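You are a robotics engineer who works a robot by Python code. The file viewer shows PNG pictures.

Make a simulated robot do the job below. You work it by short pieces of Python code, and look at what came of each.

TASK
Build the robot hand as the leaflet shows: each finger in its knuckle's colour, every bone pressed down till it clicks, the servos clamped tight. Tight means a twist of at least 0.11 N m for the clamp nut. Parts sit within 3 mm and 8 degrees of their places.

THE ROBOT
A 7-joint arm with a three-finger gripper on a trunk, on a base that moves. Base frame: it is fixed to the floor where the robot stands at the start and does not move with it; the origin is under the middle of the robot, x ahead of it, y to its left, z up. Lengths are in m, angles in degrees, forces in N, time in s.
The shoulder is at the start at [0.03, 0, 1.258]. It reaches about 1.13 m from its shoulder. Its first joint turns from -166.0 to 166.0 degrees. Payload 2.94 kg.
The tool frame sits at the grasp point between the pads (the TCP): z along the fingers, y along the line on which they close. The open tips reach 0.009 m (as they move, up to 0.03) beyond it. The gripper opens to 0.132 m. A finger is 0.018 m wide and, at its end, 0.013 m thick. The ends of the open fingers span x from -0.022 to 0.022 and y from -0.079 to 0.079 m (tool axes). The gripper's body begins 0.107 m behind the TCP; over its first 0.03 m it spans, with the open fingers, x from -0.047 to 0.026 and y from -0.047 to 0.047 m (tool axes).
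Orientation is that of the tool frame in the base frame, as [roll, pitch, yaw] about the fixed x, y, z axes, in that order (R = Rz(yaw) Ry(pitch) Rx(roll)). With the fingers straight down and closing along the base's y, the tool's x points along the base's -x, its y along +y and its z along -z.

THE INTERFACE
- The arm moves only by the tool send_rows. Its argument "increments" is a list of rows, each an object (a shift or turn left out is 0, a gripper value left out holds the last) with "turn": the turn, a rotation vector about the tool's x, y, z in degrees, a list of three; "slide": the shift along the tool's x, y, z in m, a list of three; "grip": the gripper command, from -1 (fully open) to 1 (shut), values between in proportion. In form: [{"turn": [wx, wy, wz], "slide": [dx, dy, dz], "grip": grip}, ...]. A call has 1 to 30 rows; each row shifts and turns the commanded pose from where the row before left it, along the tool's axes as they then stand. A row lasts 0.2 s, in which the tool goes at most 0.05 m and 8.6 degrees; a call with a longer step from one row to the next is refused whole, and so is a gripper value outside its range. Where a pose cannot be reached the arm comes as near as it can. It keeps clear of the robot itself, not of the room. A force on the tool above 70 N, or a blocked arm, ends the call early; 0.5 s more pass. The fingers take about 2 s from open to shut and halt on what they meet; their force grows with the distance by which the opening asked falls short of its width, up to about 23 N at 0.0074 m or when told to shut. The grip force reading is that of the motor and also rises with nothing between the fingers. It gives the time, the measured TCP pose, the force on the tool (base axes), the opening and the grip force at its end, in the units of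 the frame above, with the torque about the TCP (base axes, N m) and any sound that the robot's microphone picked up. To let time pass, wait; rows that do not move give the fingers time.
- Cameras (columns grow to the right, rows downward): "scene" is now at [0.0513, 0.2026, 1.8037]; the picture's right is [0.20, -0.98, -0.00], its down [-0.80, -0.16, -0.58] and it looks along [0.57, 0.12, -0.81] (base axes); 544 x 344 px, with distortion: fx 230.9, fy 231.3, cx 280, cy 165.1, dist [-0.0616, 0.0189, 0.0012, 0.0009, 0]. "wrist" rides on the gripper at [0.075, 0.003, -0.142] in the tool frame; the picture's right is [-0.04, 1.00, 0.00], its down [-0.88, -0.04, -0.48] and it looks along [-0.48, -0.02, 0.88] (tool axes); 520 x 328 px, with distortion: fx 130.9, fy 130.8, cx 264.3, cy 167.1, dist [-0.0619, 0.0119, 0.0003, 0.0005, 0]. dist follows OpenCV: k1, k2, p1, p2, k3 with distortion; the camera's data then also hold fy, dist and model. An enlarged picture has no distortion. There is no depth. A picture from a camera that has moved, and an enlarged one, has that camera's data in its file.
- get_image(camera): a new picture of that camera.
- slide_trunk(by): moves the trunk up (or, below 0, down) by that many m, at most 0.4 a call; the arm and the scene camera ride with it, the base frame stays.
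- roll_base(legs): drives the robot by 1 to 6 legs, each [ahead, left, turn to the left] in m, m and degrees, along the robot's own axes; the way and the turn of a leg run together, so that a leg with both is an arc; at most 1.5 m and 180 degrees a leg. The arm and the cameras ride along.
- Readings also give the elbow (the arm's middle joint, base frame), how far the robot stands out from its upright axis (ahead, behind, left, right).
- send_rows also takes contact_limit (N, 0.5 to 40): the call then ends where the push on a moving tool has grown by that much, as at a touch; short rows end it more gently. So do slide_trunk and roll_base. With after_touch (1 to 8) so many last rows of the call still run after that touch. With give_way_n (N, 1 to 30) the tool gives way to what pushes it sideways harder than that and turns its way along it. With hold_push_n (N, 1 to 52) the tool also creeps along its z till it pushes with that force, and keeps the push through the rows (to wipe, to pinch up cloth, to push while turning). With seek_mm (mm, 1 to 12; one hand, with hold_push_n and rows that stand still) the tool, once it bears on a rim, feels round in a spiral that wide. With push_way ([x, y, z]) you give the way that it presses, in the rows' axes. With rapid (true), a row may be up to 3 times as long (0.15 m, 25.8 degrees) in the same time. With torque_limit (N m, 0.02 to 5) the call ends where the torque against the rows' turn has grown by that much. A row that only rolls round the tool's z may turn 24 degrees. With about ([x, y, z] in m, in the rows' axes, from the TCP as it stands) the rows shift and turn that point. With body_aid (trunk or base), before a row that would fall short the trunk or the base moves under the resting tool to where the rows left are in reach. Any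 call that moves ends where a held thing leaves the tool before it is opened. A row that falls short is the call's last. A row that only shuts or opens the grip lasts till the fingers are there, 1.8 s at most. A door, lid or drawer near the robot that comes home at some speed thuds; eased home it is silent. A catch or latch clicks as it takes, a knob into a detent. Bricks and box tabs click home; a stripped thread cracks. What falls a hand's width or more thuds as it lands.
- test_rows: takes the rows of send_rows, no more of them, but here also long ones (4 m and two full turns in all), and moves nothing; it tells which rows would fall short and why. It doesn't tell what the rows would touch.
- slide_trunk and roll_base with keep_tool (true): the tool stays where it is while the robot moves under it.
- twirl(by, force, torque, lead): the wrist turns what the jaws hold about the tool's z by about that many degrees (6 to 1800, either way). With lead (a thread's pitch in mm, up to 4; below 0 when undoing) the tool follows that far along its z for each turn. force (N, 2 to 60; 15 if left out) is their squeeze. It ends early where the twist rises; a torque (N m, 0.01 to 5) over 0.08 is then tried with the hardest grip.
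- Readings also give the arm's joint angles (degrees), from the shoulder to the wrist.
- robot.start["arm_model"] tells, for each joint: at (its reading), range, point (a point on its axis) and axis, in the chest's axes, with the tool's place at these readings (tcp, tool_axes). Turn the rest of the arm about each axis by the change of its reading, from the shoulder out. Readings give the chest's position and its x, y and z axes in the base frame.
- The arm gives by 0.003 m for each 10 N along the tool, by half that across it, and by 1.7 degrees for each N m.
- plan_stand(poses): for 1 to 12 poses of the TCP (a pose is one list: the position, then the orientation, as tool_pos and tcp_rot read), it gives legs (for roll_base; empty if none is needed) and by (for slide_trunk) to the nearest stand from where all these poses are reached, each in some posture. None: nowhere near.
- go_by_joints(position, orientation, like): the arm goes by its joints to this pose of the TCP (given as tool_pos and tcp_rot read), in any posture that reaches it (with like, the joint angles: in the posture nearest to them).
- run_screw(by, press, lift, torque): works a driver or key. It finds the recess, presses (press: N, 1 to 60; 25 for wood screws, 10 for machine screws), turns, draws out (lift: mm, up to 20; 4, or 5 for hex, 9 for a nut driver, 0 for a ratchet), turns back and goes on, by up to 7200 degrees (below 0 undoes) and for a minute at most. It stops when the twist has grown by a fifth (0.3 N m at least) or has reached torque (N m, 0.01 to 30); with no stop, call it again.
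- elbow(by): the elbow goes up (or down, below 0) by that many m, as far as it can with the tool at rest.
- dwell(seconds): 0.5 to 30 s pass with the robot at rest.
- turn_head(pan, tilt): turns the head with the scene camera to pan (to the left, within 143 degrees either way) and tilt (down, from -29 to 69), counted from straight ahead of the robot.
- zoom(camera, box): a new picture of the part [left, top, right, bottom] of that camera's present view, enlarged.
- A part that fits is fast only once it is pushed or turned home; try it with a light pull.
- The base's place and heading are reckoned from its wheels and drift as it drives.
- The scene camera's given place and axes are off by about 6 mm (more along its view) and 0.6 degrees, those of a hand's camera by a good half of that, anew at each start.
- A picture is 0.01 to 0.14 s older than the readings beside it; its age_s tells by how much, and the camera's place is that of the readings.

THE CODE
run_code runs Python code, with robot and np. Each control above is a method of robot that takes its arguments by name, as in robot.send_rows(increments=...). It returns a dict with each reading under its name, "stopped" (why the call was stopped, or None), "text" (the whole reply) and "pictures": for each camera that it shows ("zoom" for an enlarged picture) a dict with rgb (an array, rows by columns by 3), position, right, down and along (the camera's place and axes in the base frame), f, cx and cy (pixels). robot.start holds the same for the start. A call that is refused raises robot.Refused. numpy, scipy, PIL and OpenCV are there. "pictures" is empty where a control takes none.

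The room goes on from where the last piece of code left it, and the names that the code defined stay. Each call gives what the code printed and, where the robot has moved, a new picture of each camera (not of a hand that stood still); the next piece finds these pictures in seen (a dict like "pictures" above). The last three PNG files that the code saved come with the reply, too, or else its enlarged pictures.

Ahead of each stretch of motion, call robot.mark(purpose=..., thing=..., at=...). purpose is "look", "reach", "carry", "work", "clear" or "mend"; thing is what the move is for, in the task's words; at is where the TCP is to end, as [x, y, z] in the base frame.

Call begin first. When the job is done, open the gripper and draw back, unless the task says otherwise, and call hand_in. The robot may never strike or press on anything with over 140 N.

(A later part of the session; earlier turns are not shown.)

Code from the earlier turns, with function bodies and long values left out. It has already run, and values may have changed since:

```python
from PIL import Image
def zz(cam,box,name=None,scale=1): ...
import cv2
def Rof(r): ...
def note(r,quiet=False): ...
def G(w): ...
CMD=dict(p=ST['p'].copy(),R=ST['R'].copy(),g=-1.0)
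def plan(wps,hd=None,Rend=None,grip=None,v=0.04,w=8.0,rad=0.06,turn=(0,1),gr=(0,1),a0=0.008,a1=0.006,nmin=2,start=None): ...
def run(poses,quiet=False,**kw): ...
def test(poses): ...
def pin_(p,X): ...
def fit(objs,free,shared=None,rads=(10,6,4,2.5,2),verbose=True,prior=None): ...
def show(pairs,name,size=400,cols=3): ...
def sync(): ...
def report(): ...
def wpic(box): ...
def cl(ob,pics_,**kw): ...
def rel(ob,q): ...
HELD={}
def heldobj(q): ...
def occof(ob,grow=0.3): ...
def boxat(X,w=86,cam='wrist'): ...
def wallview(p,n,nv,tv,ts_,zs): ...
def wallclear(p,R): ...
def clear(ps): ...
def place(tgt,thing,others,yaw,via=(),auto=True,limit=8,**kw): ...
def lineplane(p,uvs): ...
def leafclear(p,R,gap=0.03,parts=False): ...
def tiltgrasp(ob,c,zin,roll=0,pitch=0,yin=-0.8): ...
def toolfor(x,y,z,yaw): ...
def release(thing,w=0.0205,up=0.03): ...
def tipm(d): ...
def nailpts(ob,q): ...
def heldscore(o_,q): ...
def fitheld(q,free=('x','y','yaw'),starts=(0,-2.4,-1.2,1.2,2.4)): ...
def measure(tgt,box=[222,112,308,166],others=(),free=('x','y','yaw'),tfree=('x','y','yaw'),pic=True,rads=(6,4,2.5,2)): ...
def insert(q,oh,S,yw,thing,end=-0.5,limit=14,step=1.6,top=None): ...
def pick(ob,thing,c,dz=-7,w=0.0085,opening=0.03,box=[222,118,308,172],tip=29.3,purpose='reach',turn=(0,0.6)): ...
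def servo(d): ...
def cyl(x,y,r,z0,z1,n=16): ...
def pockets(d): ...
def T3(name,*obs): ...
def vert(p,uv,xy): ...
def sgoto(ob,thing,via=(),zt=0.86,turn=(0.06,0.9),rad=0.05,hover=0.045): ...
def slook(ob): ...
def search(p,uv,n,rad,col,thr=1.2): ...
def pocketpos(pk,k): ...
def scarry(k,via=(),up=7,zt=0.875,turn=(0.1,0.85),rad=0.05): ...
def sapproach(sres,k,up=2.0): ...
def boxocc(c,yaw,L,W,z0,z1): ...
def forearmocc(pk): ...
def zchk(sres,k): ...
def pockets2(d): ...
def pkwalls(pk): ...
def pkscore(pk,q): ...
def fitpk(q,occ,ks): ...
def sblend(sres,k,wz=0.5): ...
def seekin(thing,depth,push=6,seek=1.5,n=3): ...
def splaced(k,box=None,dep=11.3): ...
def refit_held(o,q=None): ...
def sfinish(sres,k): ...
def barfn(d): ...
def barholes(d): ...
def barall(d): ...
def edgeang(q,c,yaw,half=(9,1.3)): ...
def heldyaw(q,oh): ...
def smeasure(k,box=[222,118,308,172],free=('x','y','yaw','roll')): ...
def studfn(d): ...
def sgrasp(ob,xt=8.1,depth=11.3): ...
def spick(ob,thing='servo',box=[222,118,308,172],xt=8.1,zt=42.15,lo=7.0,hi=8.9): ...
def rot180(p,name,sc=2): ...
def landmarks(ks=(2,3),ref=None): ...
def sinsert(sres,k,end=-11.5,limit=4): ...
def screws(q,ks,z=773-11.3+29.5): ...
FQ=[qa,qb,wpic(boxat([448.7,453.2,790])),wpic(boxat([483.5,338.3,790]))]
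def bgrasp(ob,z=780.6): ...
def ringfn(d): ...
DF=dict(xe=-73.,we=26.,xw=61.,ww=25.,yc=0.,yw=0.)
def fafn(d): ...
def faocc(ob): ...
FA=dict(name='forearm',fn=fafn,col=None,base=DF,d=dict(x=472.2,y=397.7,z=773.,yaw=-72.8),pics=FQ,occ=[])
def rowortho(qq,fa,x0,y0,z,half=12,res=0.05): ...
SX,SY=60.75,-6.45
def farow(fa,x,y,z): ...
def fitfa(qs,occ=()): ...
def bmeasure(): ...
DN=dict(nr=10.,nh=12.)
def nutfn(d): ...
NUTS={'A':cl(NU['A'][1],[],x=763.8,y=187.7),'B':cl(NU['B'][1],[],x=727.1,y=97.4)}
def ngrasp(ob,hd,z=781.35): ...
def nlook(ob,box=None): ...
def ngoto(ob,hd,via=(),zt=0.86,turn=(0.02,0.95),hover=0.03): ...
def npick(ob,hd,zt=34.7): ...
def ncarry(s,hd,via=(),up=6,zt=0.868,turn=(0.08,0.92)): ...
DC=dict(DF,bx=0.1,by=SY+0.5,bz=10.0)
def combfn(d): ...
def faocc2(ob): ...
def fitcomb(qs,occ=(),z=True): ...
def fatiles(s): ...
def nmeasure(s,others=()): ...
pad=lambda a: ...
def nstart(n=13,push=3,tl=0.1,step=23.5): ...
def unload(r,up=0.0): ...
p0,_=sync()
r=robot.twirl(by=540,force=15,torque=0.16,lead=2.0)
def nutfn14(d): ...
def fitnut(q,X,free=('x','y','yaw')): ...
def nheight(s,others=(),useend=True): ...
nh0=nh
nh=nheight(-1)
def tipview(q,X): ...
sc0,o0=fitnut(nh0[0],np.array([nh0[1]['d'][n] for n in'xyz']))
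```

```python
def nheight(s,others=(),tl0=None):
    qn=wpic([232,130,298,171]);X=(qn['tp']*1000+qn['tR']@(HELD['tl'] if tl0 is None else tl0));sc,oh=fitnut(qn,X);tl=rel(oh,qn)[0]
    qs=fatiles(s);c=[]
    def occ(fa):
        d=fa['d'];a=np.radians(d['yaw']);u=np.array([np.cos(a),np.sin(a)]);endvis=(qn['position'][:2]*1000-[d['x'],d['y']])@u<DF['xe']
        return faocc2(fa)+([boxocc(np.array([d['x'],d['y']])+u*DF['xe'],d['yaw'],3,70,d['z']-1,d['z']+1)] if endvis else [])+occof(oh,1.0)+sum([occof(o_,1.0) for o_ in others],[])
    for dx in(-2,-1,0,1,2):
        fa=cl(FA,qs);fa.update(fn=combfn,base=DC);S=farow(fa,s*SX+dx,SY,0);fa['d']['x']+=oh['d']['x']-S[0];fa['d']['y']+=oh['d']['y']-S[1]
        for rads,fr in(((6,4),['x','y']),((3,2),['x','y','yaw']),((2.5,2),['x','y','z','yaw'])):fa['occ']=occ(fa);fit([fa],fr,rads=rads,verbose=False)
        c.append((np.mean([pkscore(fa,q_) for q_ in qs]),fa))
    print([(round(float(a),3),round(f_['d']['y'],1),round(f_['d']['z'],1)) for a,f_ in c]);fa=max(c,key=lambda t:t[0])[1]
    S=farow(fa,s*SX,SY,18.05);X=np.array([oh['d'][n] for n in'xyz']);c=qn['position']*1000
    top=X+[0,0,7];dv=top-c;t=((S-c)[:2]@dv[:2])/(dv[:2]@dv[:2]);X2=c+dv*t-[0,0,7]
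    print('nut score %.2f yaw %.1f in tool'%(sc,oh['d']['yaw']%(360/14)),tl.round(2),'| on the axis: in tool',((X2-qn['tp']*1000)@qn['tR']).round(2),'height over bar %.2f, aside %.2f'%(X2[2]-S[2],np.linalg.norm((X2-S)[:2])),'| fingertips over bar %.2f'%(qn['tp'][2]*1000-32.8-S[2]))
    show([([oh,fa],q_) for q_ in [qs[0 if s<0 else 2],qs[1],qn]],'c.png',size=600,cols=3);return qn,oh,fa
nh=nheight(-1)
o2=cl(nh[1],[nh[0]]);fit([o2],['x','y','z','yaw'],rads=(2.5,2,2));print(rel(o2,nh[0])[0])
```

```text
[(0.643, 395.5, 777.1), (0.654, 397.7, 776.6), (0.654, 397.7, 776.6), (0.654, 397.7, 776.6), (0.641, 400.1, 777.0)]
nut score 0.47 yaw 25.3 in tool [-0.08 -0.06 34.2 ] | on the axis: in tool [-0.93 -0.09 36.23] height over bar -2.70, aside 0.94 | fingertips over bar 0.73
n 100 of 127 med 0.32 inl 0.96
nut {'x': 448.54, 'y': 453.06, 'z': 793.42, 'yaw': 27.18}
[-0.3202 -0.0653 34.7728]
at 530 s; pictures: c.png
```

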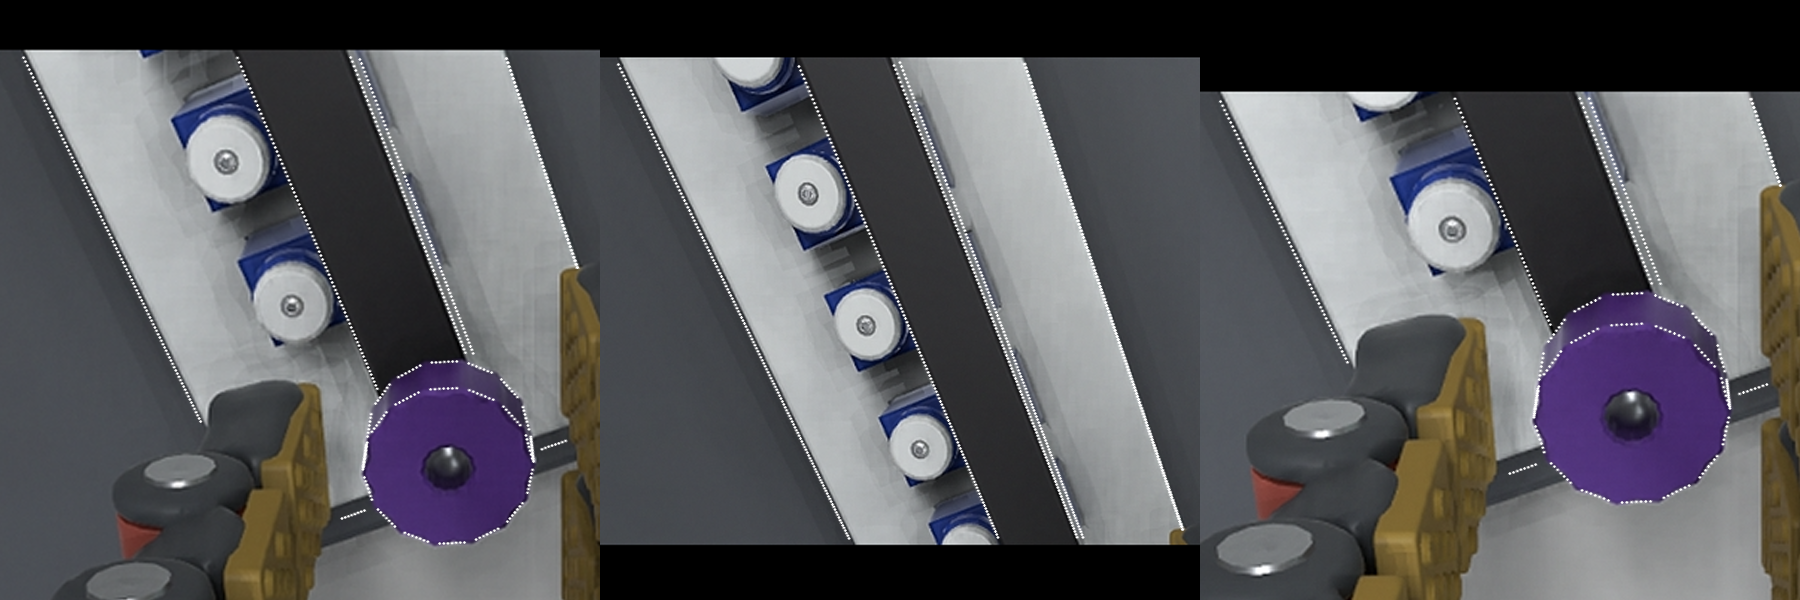

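```python
qn,oh,fa=nh;qs=fa['pics']
ims=[]
for z,xc in((0,-66),(18,-50),(28,-60.75)):
    im=rowortho(qs[0],fa,xc,SY if z!=18 else 0,z,half=20,res=0.07)
    for t in range(-20,21,5):
        k=min(int((t+20)/0.07),im.shape[0]-1);im[k,:12]=(255,0,0);im[k,282:290]=(255,0,0);im[:12,k]=(255,0,0)
    ims.append(im)
ims2=[]
for z,xc in((0,-66),(18,-50),(28,-60.75)):
    im=rowortho(FQ[2],cl(FA,[],x=472.2,y=397.7,z=773.,yaw=-72.8),xc,SY if z!=18 else 0,z,half=20,res=0.07)
    for t in range(-20,21,5):
        k=min(int((t+20)/0.07),im.shape[0]-1);im[k,:12]=(255,0,0);im[k,282:290]=(255,0,0);im[:12,k]=(255,0,0)
    ims2.append(im)
Image.fromarray(np.vstack([np.hstack(ims),np.hstack(ims2)])).save('a.png');print(fa['d'],qn['tp'],qn['tR'][:,2])
```

```text
{'x': 471.9988042457635, 'y': 397.70978913396516, 'z': 776.6119353439308, 'yaw': -72.57404114081112} [0.4482 0.4527 0.8282] [ 0.0068  0.0015 -1.    ]
at 530 s; pictures: a.png
```

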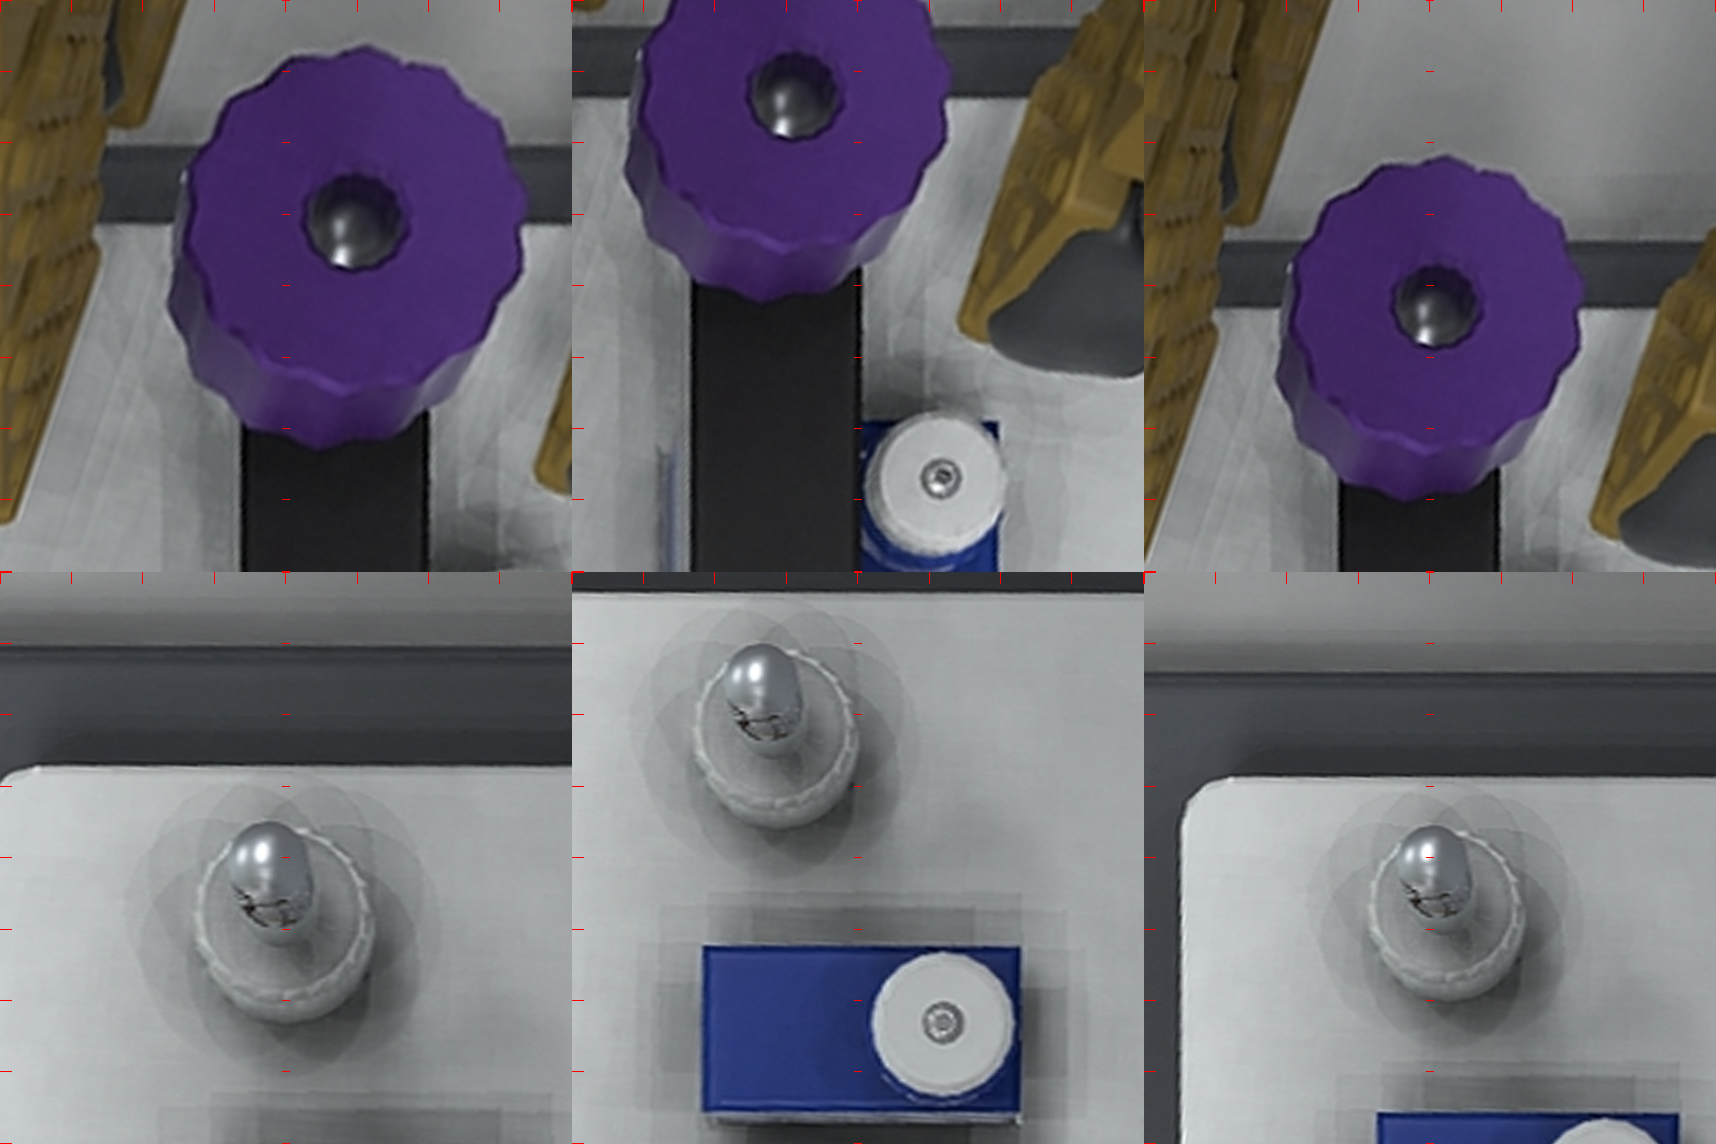

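```python
p0,_=sync();robot.mark(purpose='work',thing='clamp nut',at=[float(x) for x in p0-[0,0,0.0015]])
r=robot.twirl(by=900,force=15,torque=0.16,lead=1.1);note(r,quiet=True);print(r['text'])
p=zz('wrist',[244,138,287,165],'a.png',2)
```

```text
clock: 572.4
tool_pos: [0.4457, 0.4529, 0.8261]
tcp_rot: [-178.8, 0.3, -126.1]
contact_force: [0.1, -0.5, -0.1]
mean force: [-0.12, 0.19, -0.27]
torque: [0.0, -0.01, 0.0]
finger_gap: 0.0291
grasp_force: 0.0
joint angles: [-65.9, 37.6, 36.6, 80.3, -3.0, 25.1, 14.7]
elbow: [0.3482, 0.2546, 1.4535]
trunk travel left (down, up): [-0.319, 0.221]
robot x, y, heading: [0.1689, -0.0797, 0.1]
stands out: [0.327, 0.302, 0.596, 0.27]
chest position: [0.1769, -0.0712, 1.2556]
chest axes: [[1.0, 0.0005, -0.0026], [-0.0005, 1.0, -0.0056], [0.0026, 0.0056, 1.0]]
head pan, tilt: [11.5, 54.0]
fingers rolled: 610.0
strokes: 6
stopped: the twist at the wrist rose to the torque asked for
at 572 s; pictures: scene, wrist, a.png
```

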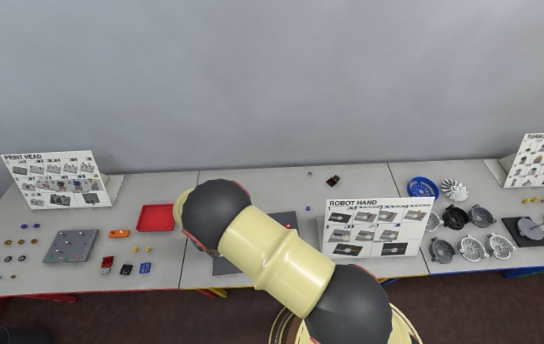

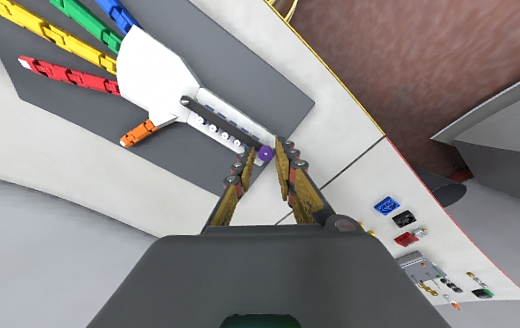

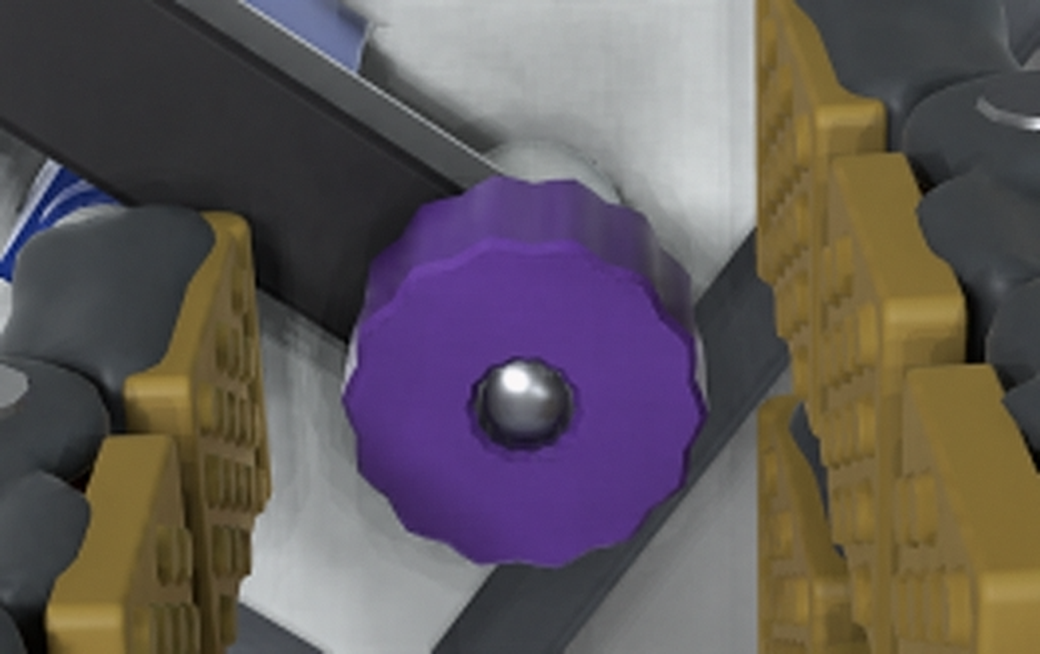

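```python
CMD['g']=G(0.029);p0,R0=sync()
def ngoto(ob,hd,via=(),zt=0.875,turn=(0.12,0.85),hover=0.03):
    pg=ngrasp(ob,hd);p0,_=sync();ph=pg+[0,0,hover]
    ps=plan([p0+[0,0,0.028],[p0[0],p0[1],zt]]+list(via)+[[ph[0],ph[1],zt],ph],hd=hd,grip=G(0.034),turn=turn,gr=(0.3,0.4),rad=0.05,w=8.3,a0=0.006,a1=0.005)
    print([((p-p0)*1000).round(1).tolist() for p,R,g in ps[:4]])
    test(ps);c=min(min(v for k,v in leafclear(p,R,0.034,True).items() if k!='part') for p,R,g in ps);print('leaflet',c)
    if c<0.03 or any(np.linalg.norm((p-p0)[:2])>0.001 and p[2]-p0[2]<0.016 for p,R,g in ps[:4]):print('not run');return
    robot.mark(purpose='reach',thing='clamp nut',at=[float(x) for x in pg])
    r=run(ps,quiet=True);report();return r
r=ngoto(NUTS['B'],300,via=[[0.70,0.22,0.875]])
if r: NUTS['B'],q=nlook(NUTS['B'])
```

```text
[[0.0, 0.0, 4.1], [0.0, 0.0, 14.0], [0.0, 0.0, 29.9], [7.0, -6.4, 46.3]]
21 rows; ['every row is in reach']
leaflet 0.039
err mm [1.4 0.2 2.1] deg [-0.04 -0.14 -0.1 ]
cam-derived [728.3  95.6 814.6] hd 300.04 tilt [ 0.06 -0.07] | err [ 1.72 -1.51  3.28] [-0.07 -0.06  0.04]
{'x': 729.0, 'y': 97.22, 'z': 746.55, 'yaw': 0.0} in tool [-1.18 -1.4  68.08]
at 577 s; pictures: scene, wrist, c.png
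```

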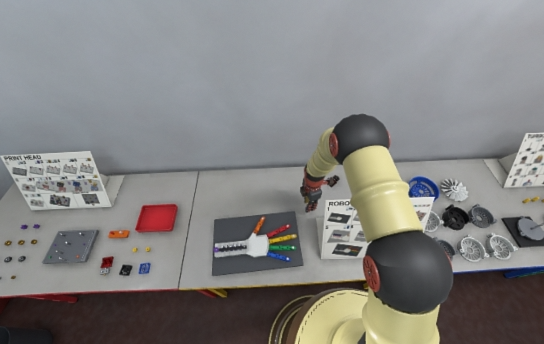

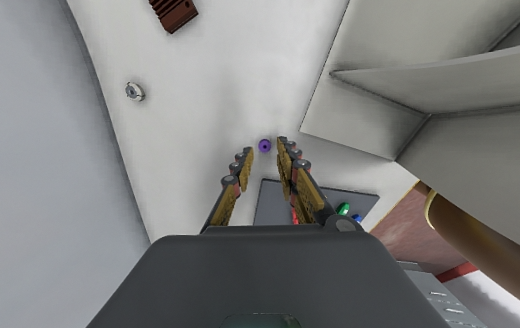

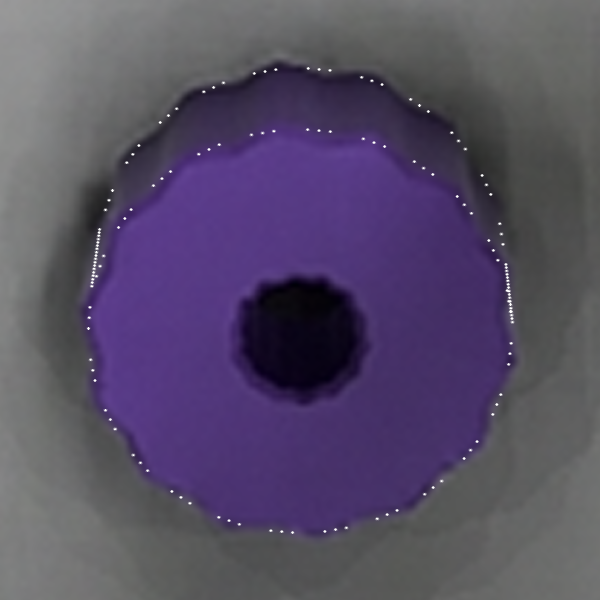

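```python
o=npick(NUTS['B'],300,zt=35.0)
```

```text
err mm [ 0.2  2.2 -1. ] deg [-0.04 -0.14 -0.1 ]
{'x': 728.58, 'y': 97.95, 'z': 746.55, 'yaw': 0.0} in tool [-0.21  0.59 39.29]
err mm [-0.3 -0.7 -0.7] deg [-0.04 -0.14 -0.1 ]
{'x': 727.9, 'y': 97.99, 'z': 746.55, 'yaw': 0.0} in tool [ 0.08 -1.04 35.42]
force [-0.4, -0.8, -0.9]
clock: 580.7 | tool_pos: [0.7289, 0.099, 0.7819] | tcp_rot: [180.0, 0.3, -60.0] | contact_force: [-0.4, -0.3, 0.2] | mean force: [0.14, 0.03, 0.06] | torque: [0.01, -0.01, 0.02] | finger_gap: 0.0192 | grasp_force: 22.7 | joint angles: [-18.4, 39.9, 39.2, 81.3, 1.1, 19.4, -102.6] | joints allow a turn about the tool's z of: [270.0, -70.0] | chest position: [0.1784, -0.0759, 1.2545]
{'x': 728.34, 'y': 98.66, 'z': 746.55, 'yaw': 0.0} in tool [-0.05 -0.62 35.16]
in tool [-0.05 -0.62 35.16] ypr [-119.92   -0.11   -0.25]
[-0.1053 -0.619  35.2906]
at 581 s; pictures: scene, wrist, c.png
```

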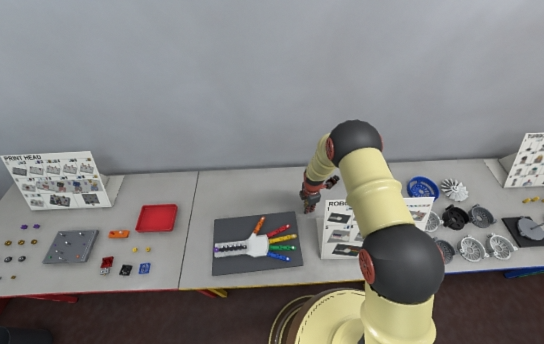

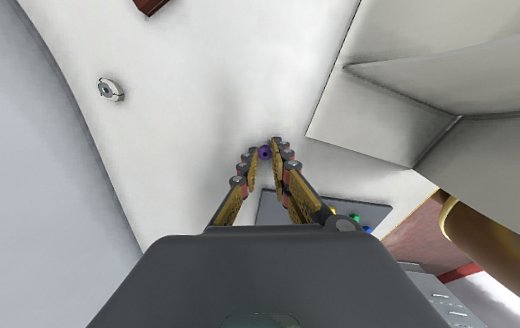

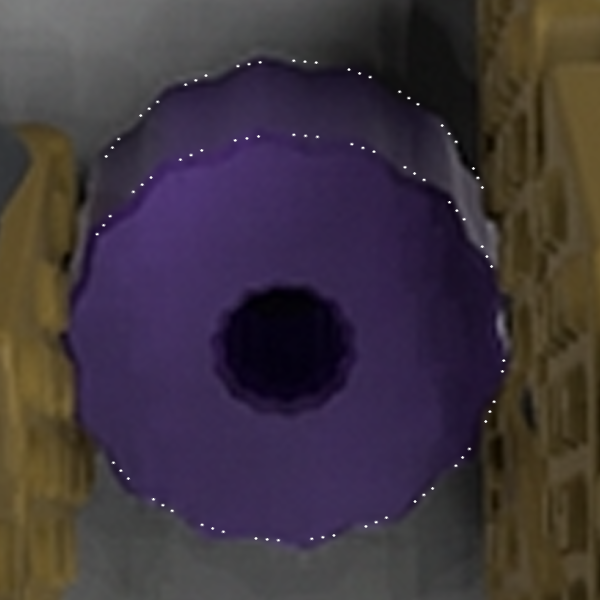

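```python
FA['d'].update(x=472.6,y=397.9,z=774.8,yaw=-72.8)
N1=dict(name='nut1',fn=nutfn,col='purple',base=DN,d=dict(zip('xyz',farow(FA,-SX,SY,18.05)),yaw=0.),pics=[],occ=[])
r=ncarry(1,386,via=[[0.70,0.22,0.868]],up=6,turn=(0.15,0.9))
def nmeasure(s,others=()):
    qs=fatiles(s);qn=wpic([222,124,308,178]);sc,oh=fitnut(qn,qn['tp']*1000+qn['tR']@HELD['tl']);tl=rel(oh,qn)[0];print('nut in tool',tl.round(2),round(sc,2))
    fa=fitcomb(qs,occof(oh,1.0)+sum([occof(o_,1.5) for o_ in others],[]));S=farow(fa,s*SX,SY,29);e=np.array([oh['d'][n] for n in'xyz'])-S
    print('nut - stud tip (tool x,y,up)',((e@qn['tR'])*[1,1,-1]).round(2));show([([oh,fa],q_) for q_ in qs],'c.png',size=600,cols=3);return qn,oh,fa,e
if r: nres=nmeasure(1,[N1])
p=zz('wrist',[190,110,340,205],'a.png',2)
```

```text
25 rows; ['every row is in reach']
leaflet 0.0405
clock: 586.0 | tool_pos: [0.4845, 0.3375, 0.8433] | tcp_rot: [180.0, -0.2, 26.0] | contact_force: [0.0, -0.4, 0.2] | mean force: [-0.19, 0.09, -0.08] | torque: [0.0, -0.04, -0.02] | finger_gap: 0.0192 | grasp_force: 23.0 | joint angles: [-55.9, 27.5, 41.7, 92.5, -0.4, 17.8, -149.5] | joints allow a turn about the tool's z of: [320.0, -20.0] | chest position: [0.176, -0.0724, 1.2533]
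err mm [-0.3  0.1 -1.8] deg [ 0.09 -0.18  0.  ]
cam-derived [485.  336.8 844. ] hd 25.82 tilt [ 0.17 -0.07] | err [ 0.21 -0.66 -1.1 ] [-0.07 -0.17 -0.18]
nut in tool [-0.39 -0.77 35.29] 0.46
n 1728 of 1751 med 0.24 inl 0.98
forearm {'x': 471.07, 'y': 397.38, 'z': 775.34, 'yaw': -72.71}
nut - stud tip (tool x,y,up) [1.22 0.79 4.36]
at 586 s; pictures: scene, wrist, c.png, a.png
```

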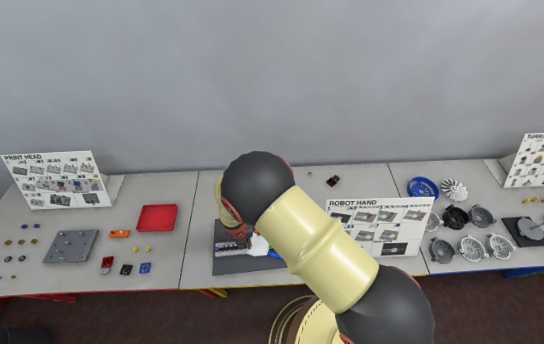

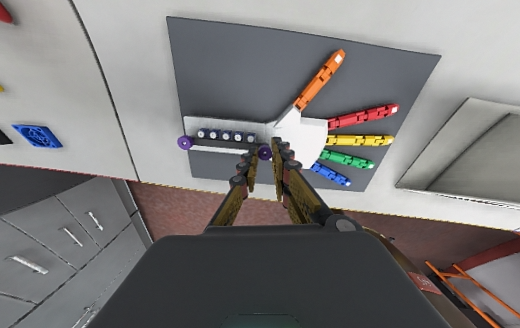

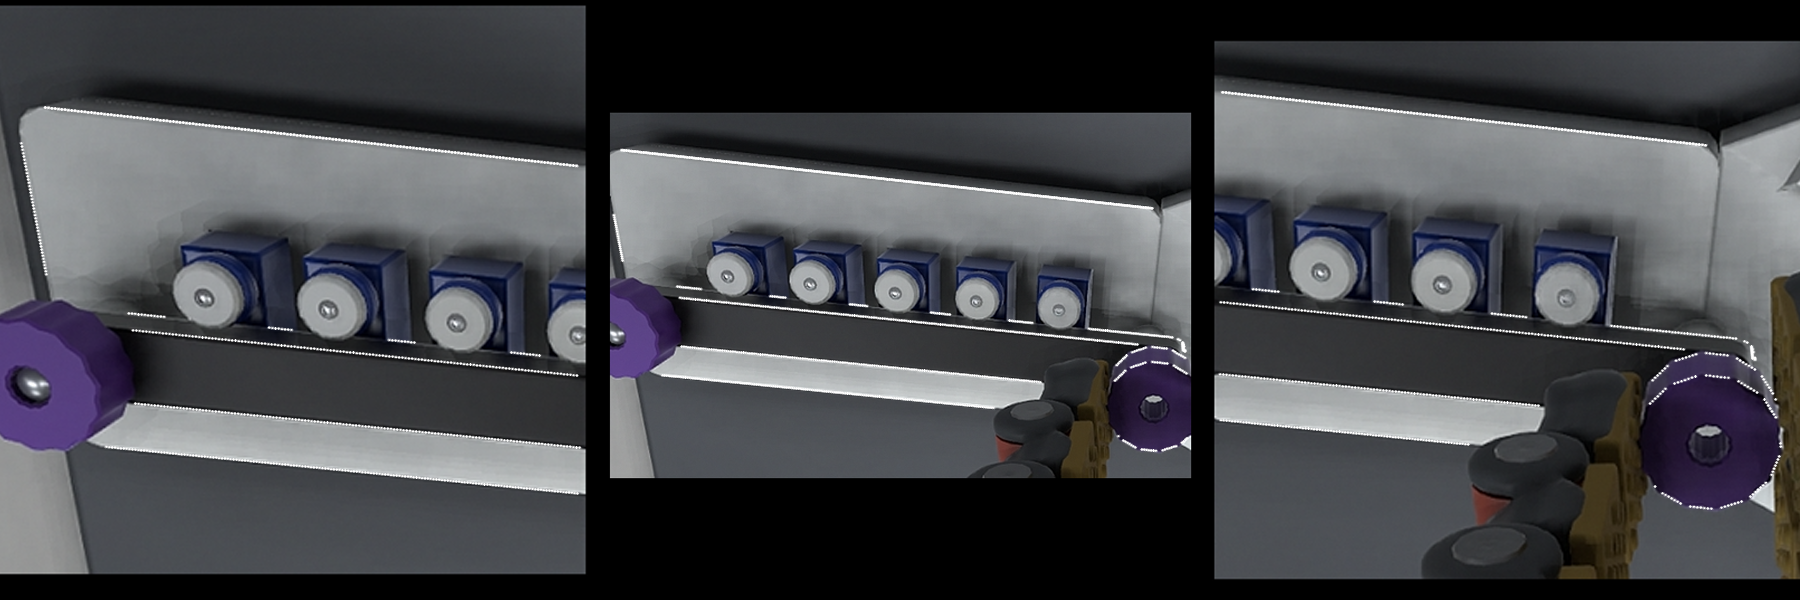

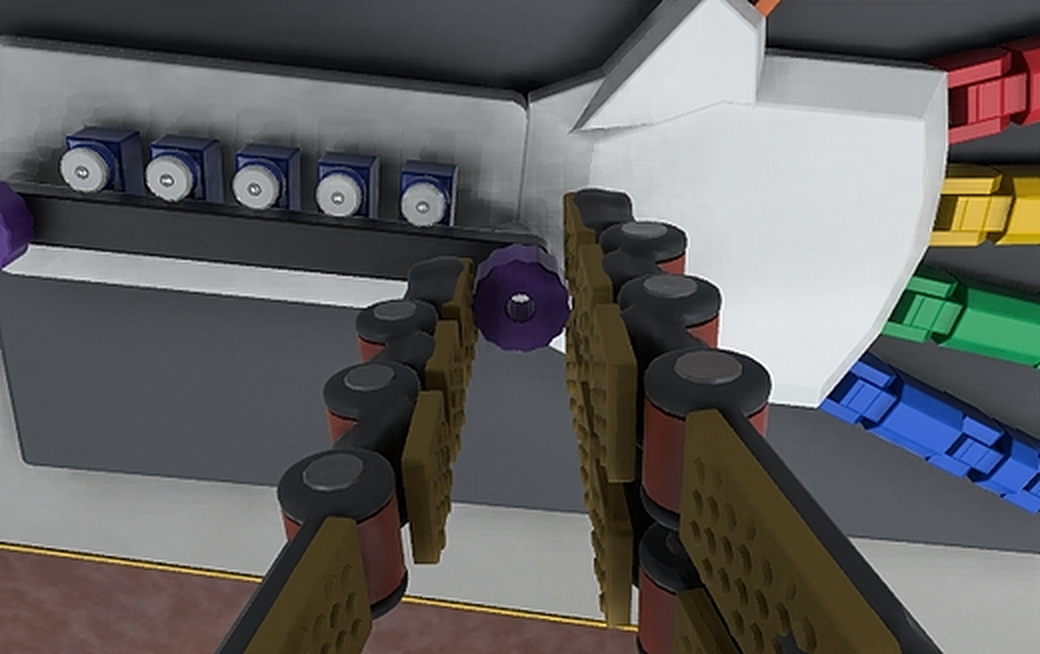

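```python
qn,oh,fa,e=nres
S1=farow(fa,-SX,SY,18.05);q1=wpic(boxat(S1+[0,0,5]));sc,o1=fitnut(q1,S1);X=np.array([o1['d'][n] for n in'xyz']);c=q1['position']*1000;dv=X+[0,0,5]-c;t=((S1-c)[:2]@dv[:2])/(dv[:2]@dv[:2]);X2=c+dv*t-[0,0,5]
print('first nut over bar',(X2-S1).round(2),round(sc,2));show([(o1,q1)],'b.png',size=500)
p0,R0=qn['tp'],qn['tR'];CMD.update(p=p0.copy(),R=R0.copy());p1=p0-np.r_[e[:2],e[2]-1.2]*0.001
robot.mark(purpose='carry',thing='clamp nut',at=[float(x) for x in p1-[0,0,0.008]])
ps=plan([p1],Rend=R0,a0=0.002,a1=0.001);r=run(ps+[ps[-1]],quiet=True);print(r['contact_force'],r['tool_pos'])
nres=nmeasure(1,[N1])
```

```text
first nut over bar [0.04 0.05 0.99] 0.54
err mm [ 0.1  1.5 -0.9] deg [ 0.16 -0.01  0.18]
[0.1, 0.4, -0.6] [0.4836, 0.3385, 0.8399]
nut in tool [-0.4  -0.76 35.29] 0.48
n 1720 of 1741 med 0.26 inl 0.99
forearm {'x': 472.03, 'y': 398.15, 'z': 774.78, 'yaw': -72.61}
nut - stud tip (tool x,y,up) [-0.07 -0.05  1.39]
at 587 s; pictures: scene, wrist, b.png, c.png
```

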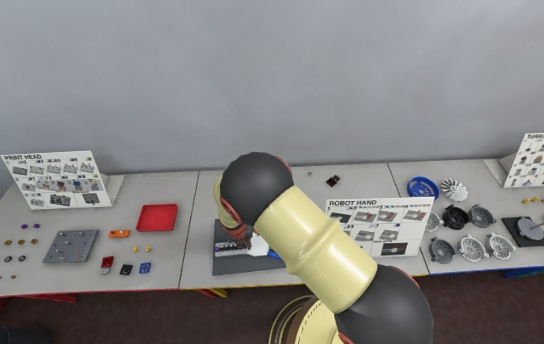

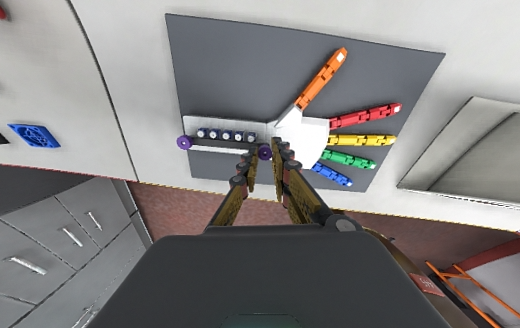

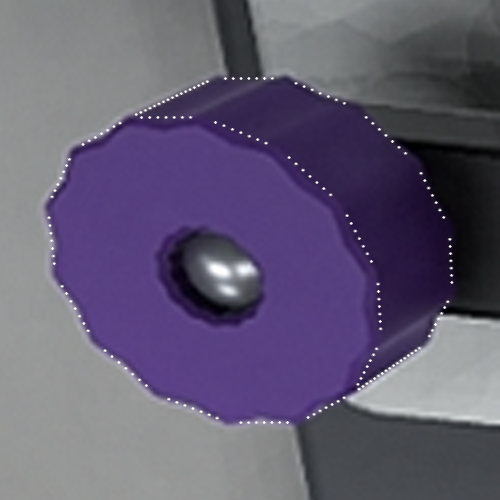

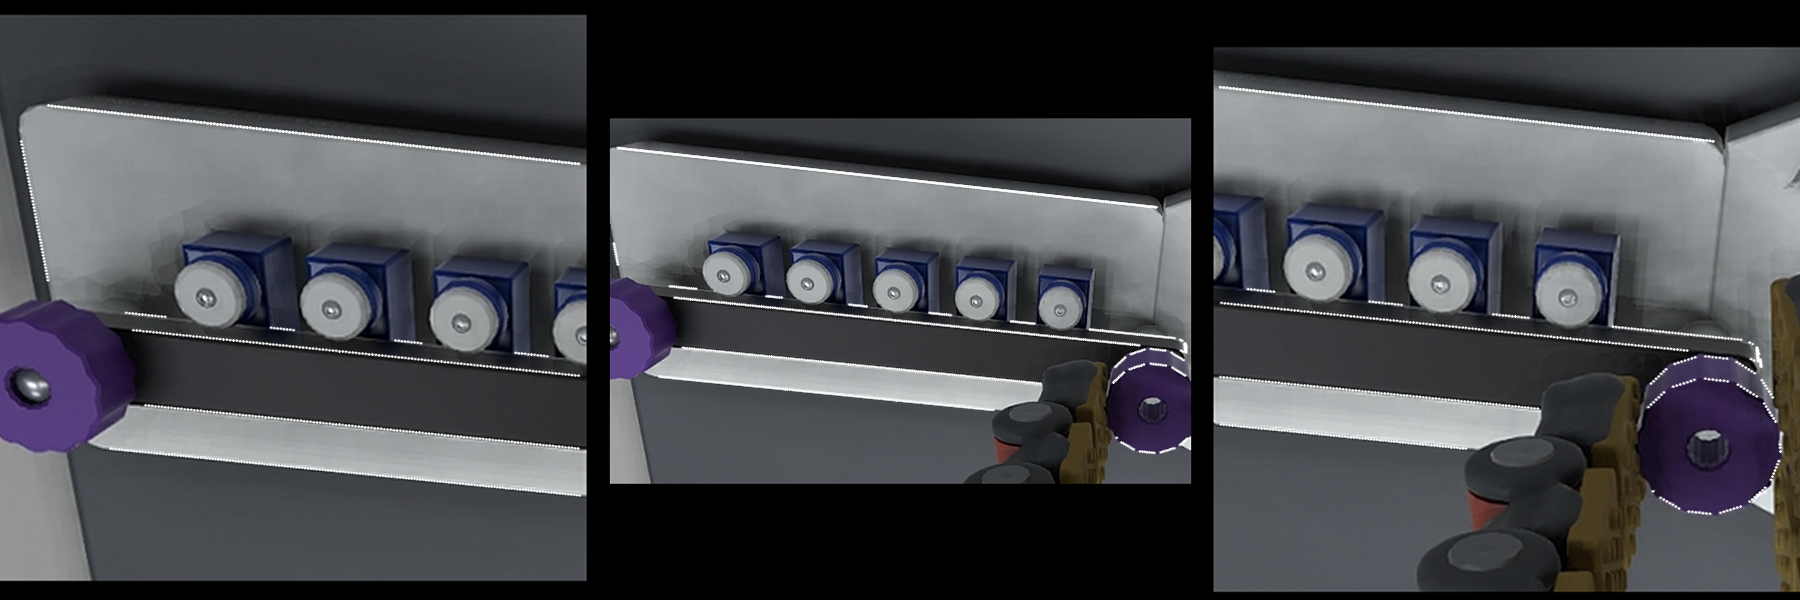

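```python
qn,oh,fa,e=nres;p0,R0=qn['tp'],qn['tR'];CMD.update(p=p0.copy(),R=R0.copy());z0=r['tool_pos'][2]
ps=[(p0-[0,0,0.0012*j],R0,CMD['g']) for j in range(1,12)]
robot.mark(purpose='carry',thing='clamp nut',at=[float(x) for x in p0-[0,0,0.0085]])
r=run(ps,contact_limit=3);print('went down',(z0-r['tool_pos'][2])*1000)
nres=nmeasure(1,[N1])
p=zz('wrist',[244,138,287,165],'a.png',2)
```

```text
clock: 589.4 | tool_pos: [0.4818, 0.3381, 0.8303] | tcp_rot: [180.0, -0.2, 26.0] | contact_force: [-0.3, 1.0, -0.9] | torque: [0.0, 0.05, -0.02] | finger_gap: 0.0192 | grasp_force: 23.0 | joint angles: [-56.2, 28.9, 42.2, 91.7, -0.3, 16.7, -149.4] | joints allow a turn about the tool's z of: [320.0, -20.0] | chest position: [0.1759, -0.0721, 1.2533] | stopped in row 9: the force on the tool changed by as much as was asked; the commanded pose now lies on the row's line, as far along as the tool got
STOPPED stopped in row 9: the force on the tool changed by as much as was asked; the commanded pose now lies on the row's line, as far along as the tool got
went down 9.599999999999941
nut in tool [-0.37 -0.74 35.29] 0.47
n 1595 of 1598 med 0.26 inl 0.97
forearm {'x': 470.73, 'y': 397.78, 'z': 774.03, 'yaw': -72.55}
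nut - stud tip (tool x,y,up) [-0.64 -0.58 -8.34]
at 589 s; pictures: scene, wrist, c.png, a.png
```

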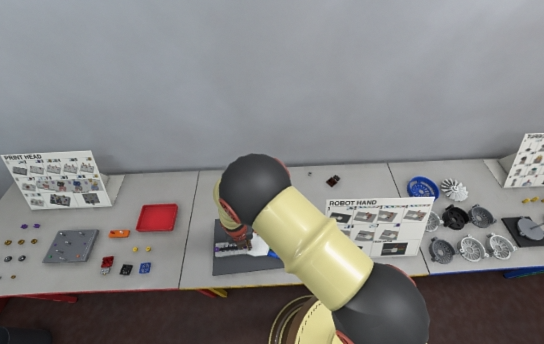

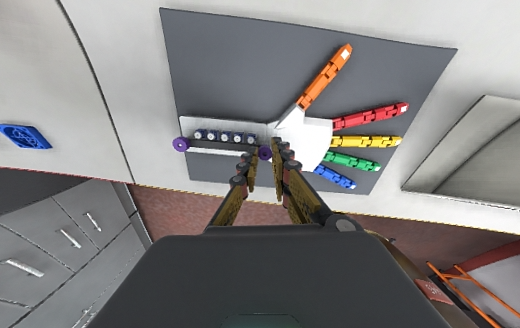

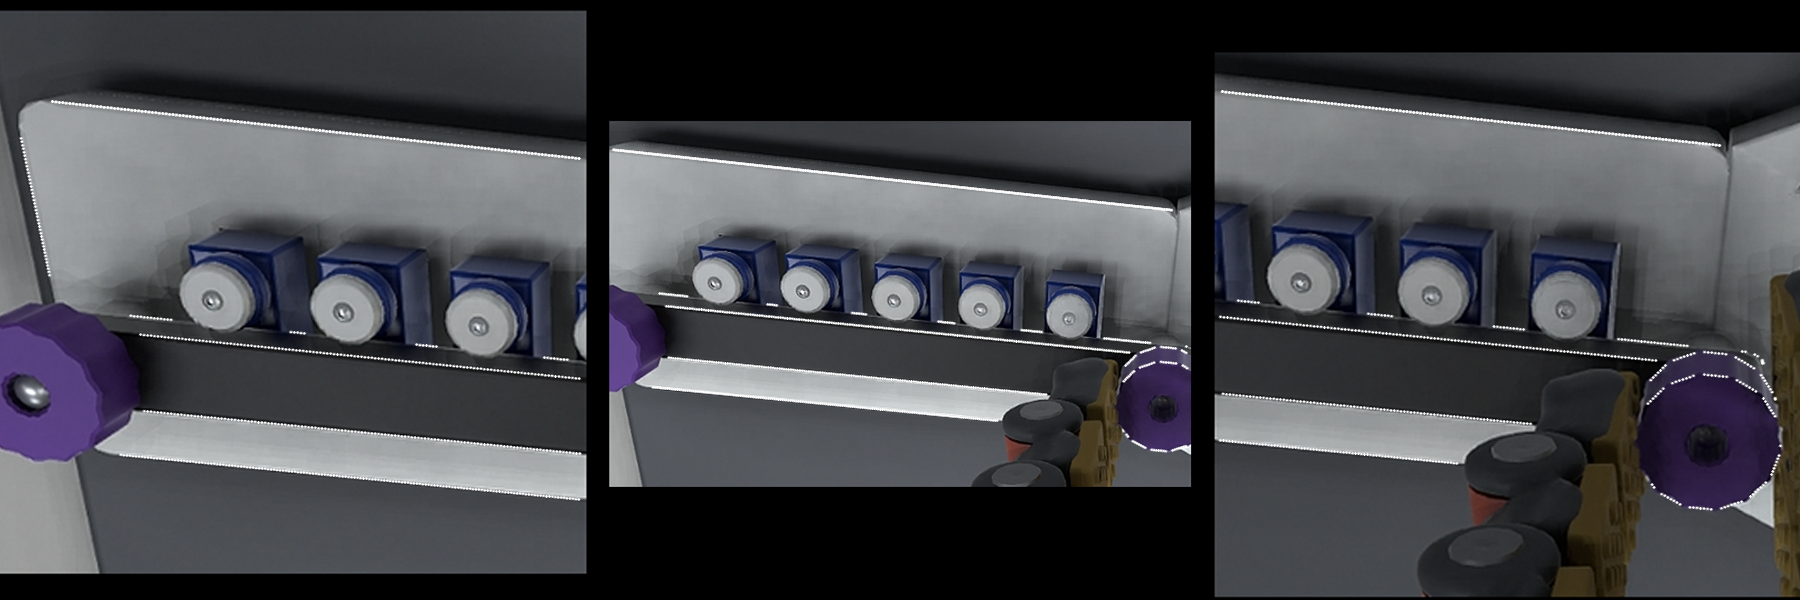

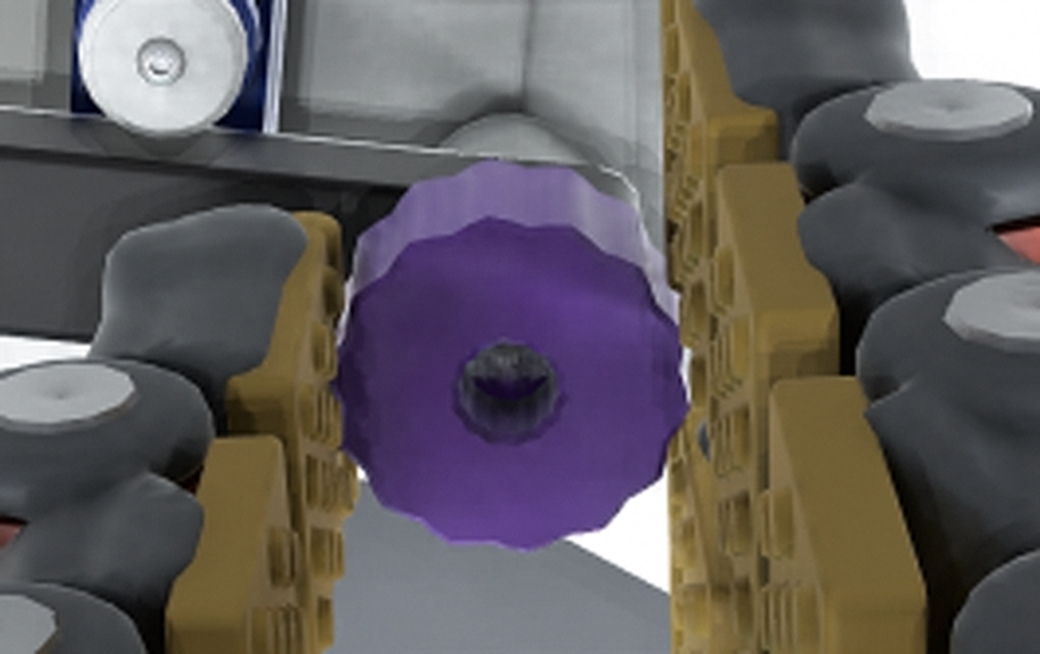

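```python
def nstart(n=13,push=3,tl=0.1,step=23.5):
    p0,R0=sync();robot.mark(purpose='work',thing='clamp nut',at=[float(x) for x in p0-[0,0,0.001]])
    rows=[dict(turn=[0,0,12.])]+[dict(turn=[0,0,step])]*(n-1)+[dict(turn=[0,0,12.])]
    r=note(robot.send_rows(increments=rows,hold_push_n=push,torque_limit=tl,about=[-0.0002,-0.0005,0.031]));sync();return r
r=nstart()
p=zz('wrist',[244,138,287,165],'a.png',2)
```

```text
clock: 593.4 | tool_pos: [0.4819, 0.3375, 0.8295] | tcp_rot: [179.7, 0.3, 79.8] | contact_force: [0.9, -1.1, 2.7] | torque: [-0.06, -0.06, 0.0] | finger_gap: 0.0192 | grasp_force: 22.2 | joint angles: [-56.4, 27.9, 44.5, 89.7, -1.5, 17.8, 158.0] | joints allow a turn about the tool's z of: [10.0, -330.0] | chest position: [0.1758, -0.0729, 1.2533]
at 593 s; pictures: scene, wrist, a.png
```

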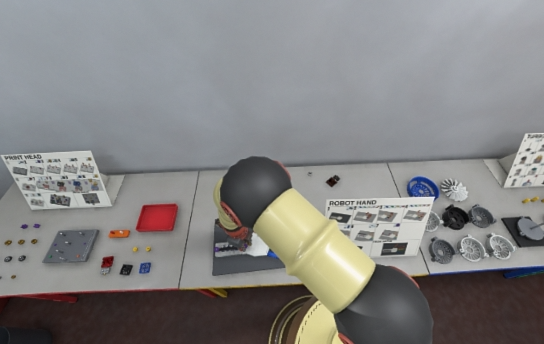

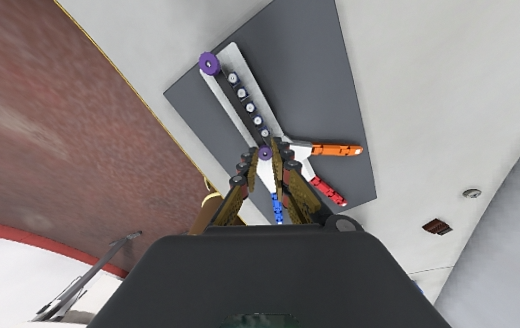

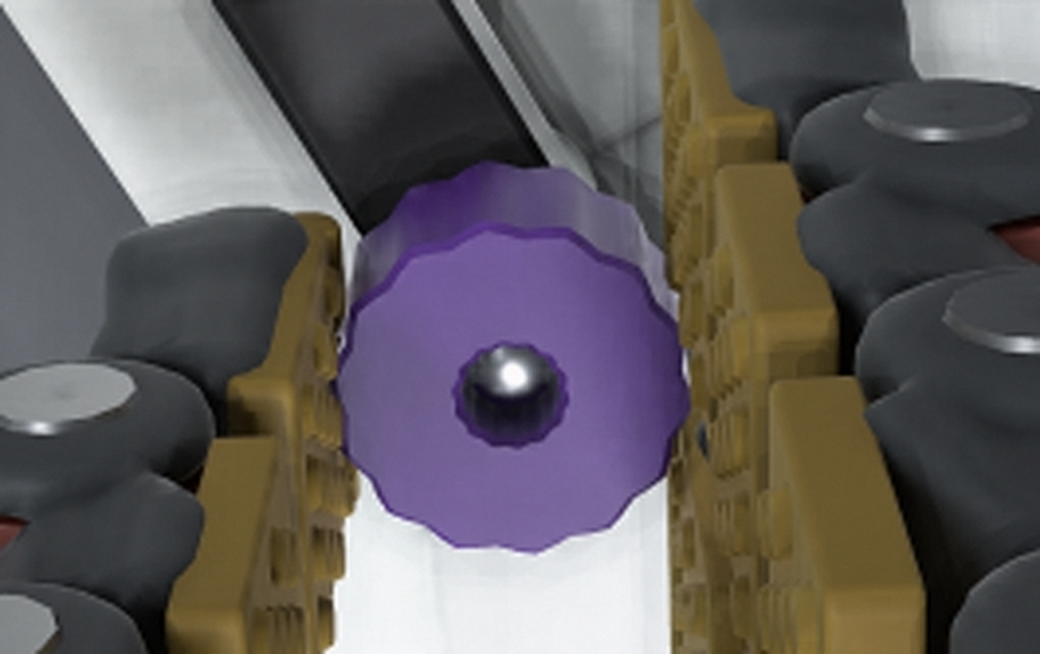

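```python
p0,_=sync();robot.mark(purpose='work',thing='clamp nut',at=[float(x) for x in p0-[0,0,0.003]])
r=robot.twirl(by=1500,force=15,torque=0.16,lead=1.0);note(r,quiet=True);print(r['text'])
p=zz('wrist',[244,138,287,165],'a.png',2)
```

```text
clock: 656.6
tool_pos: [0.4829, 0.3381, 0.8281]
tcp_rot: [179.8, 0.3, 89.5]
contact_force: [-0.2, 0.2, 0.3]
mean force: [0.11, 0.13, -0.37]
torque: [-0.06, -0.01, 0.0]
finger_gap: 0.0298
grasp_force: 0.1
joint angles: [-56.3, 26.8, 47.0, 87.8, -1.1, 18.2, 148.0]
elbow: [0.383, 0.1943, 1.4793]
trunk travel left (down, up): [-0.319, 0.221]
robot x, y, heading: [0.1689, -0.0797, 0.1]
stands out: [0.37, 0.302, 0.514, 0.27]
chest position: [0.1759, -0.0725, 1.2533]
chest axes: [[1.0, 0.0005, -0.003], [-0.0005, 1.0, -0.0046], [0.003, 0.0046, 1.0]]
head pan, tilt: [11.5, 54.0]
fingers rolled: 1070.0
strokes: 7
at 657 s; pictures: scene, wrist, a.png
```

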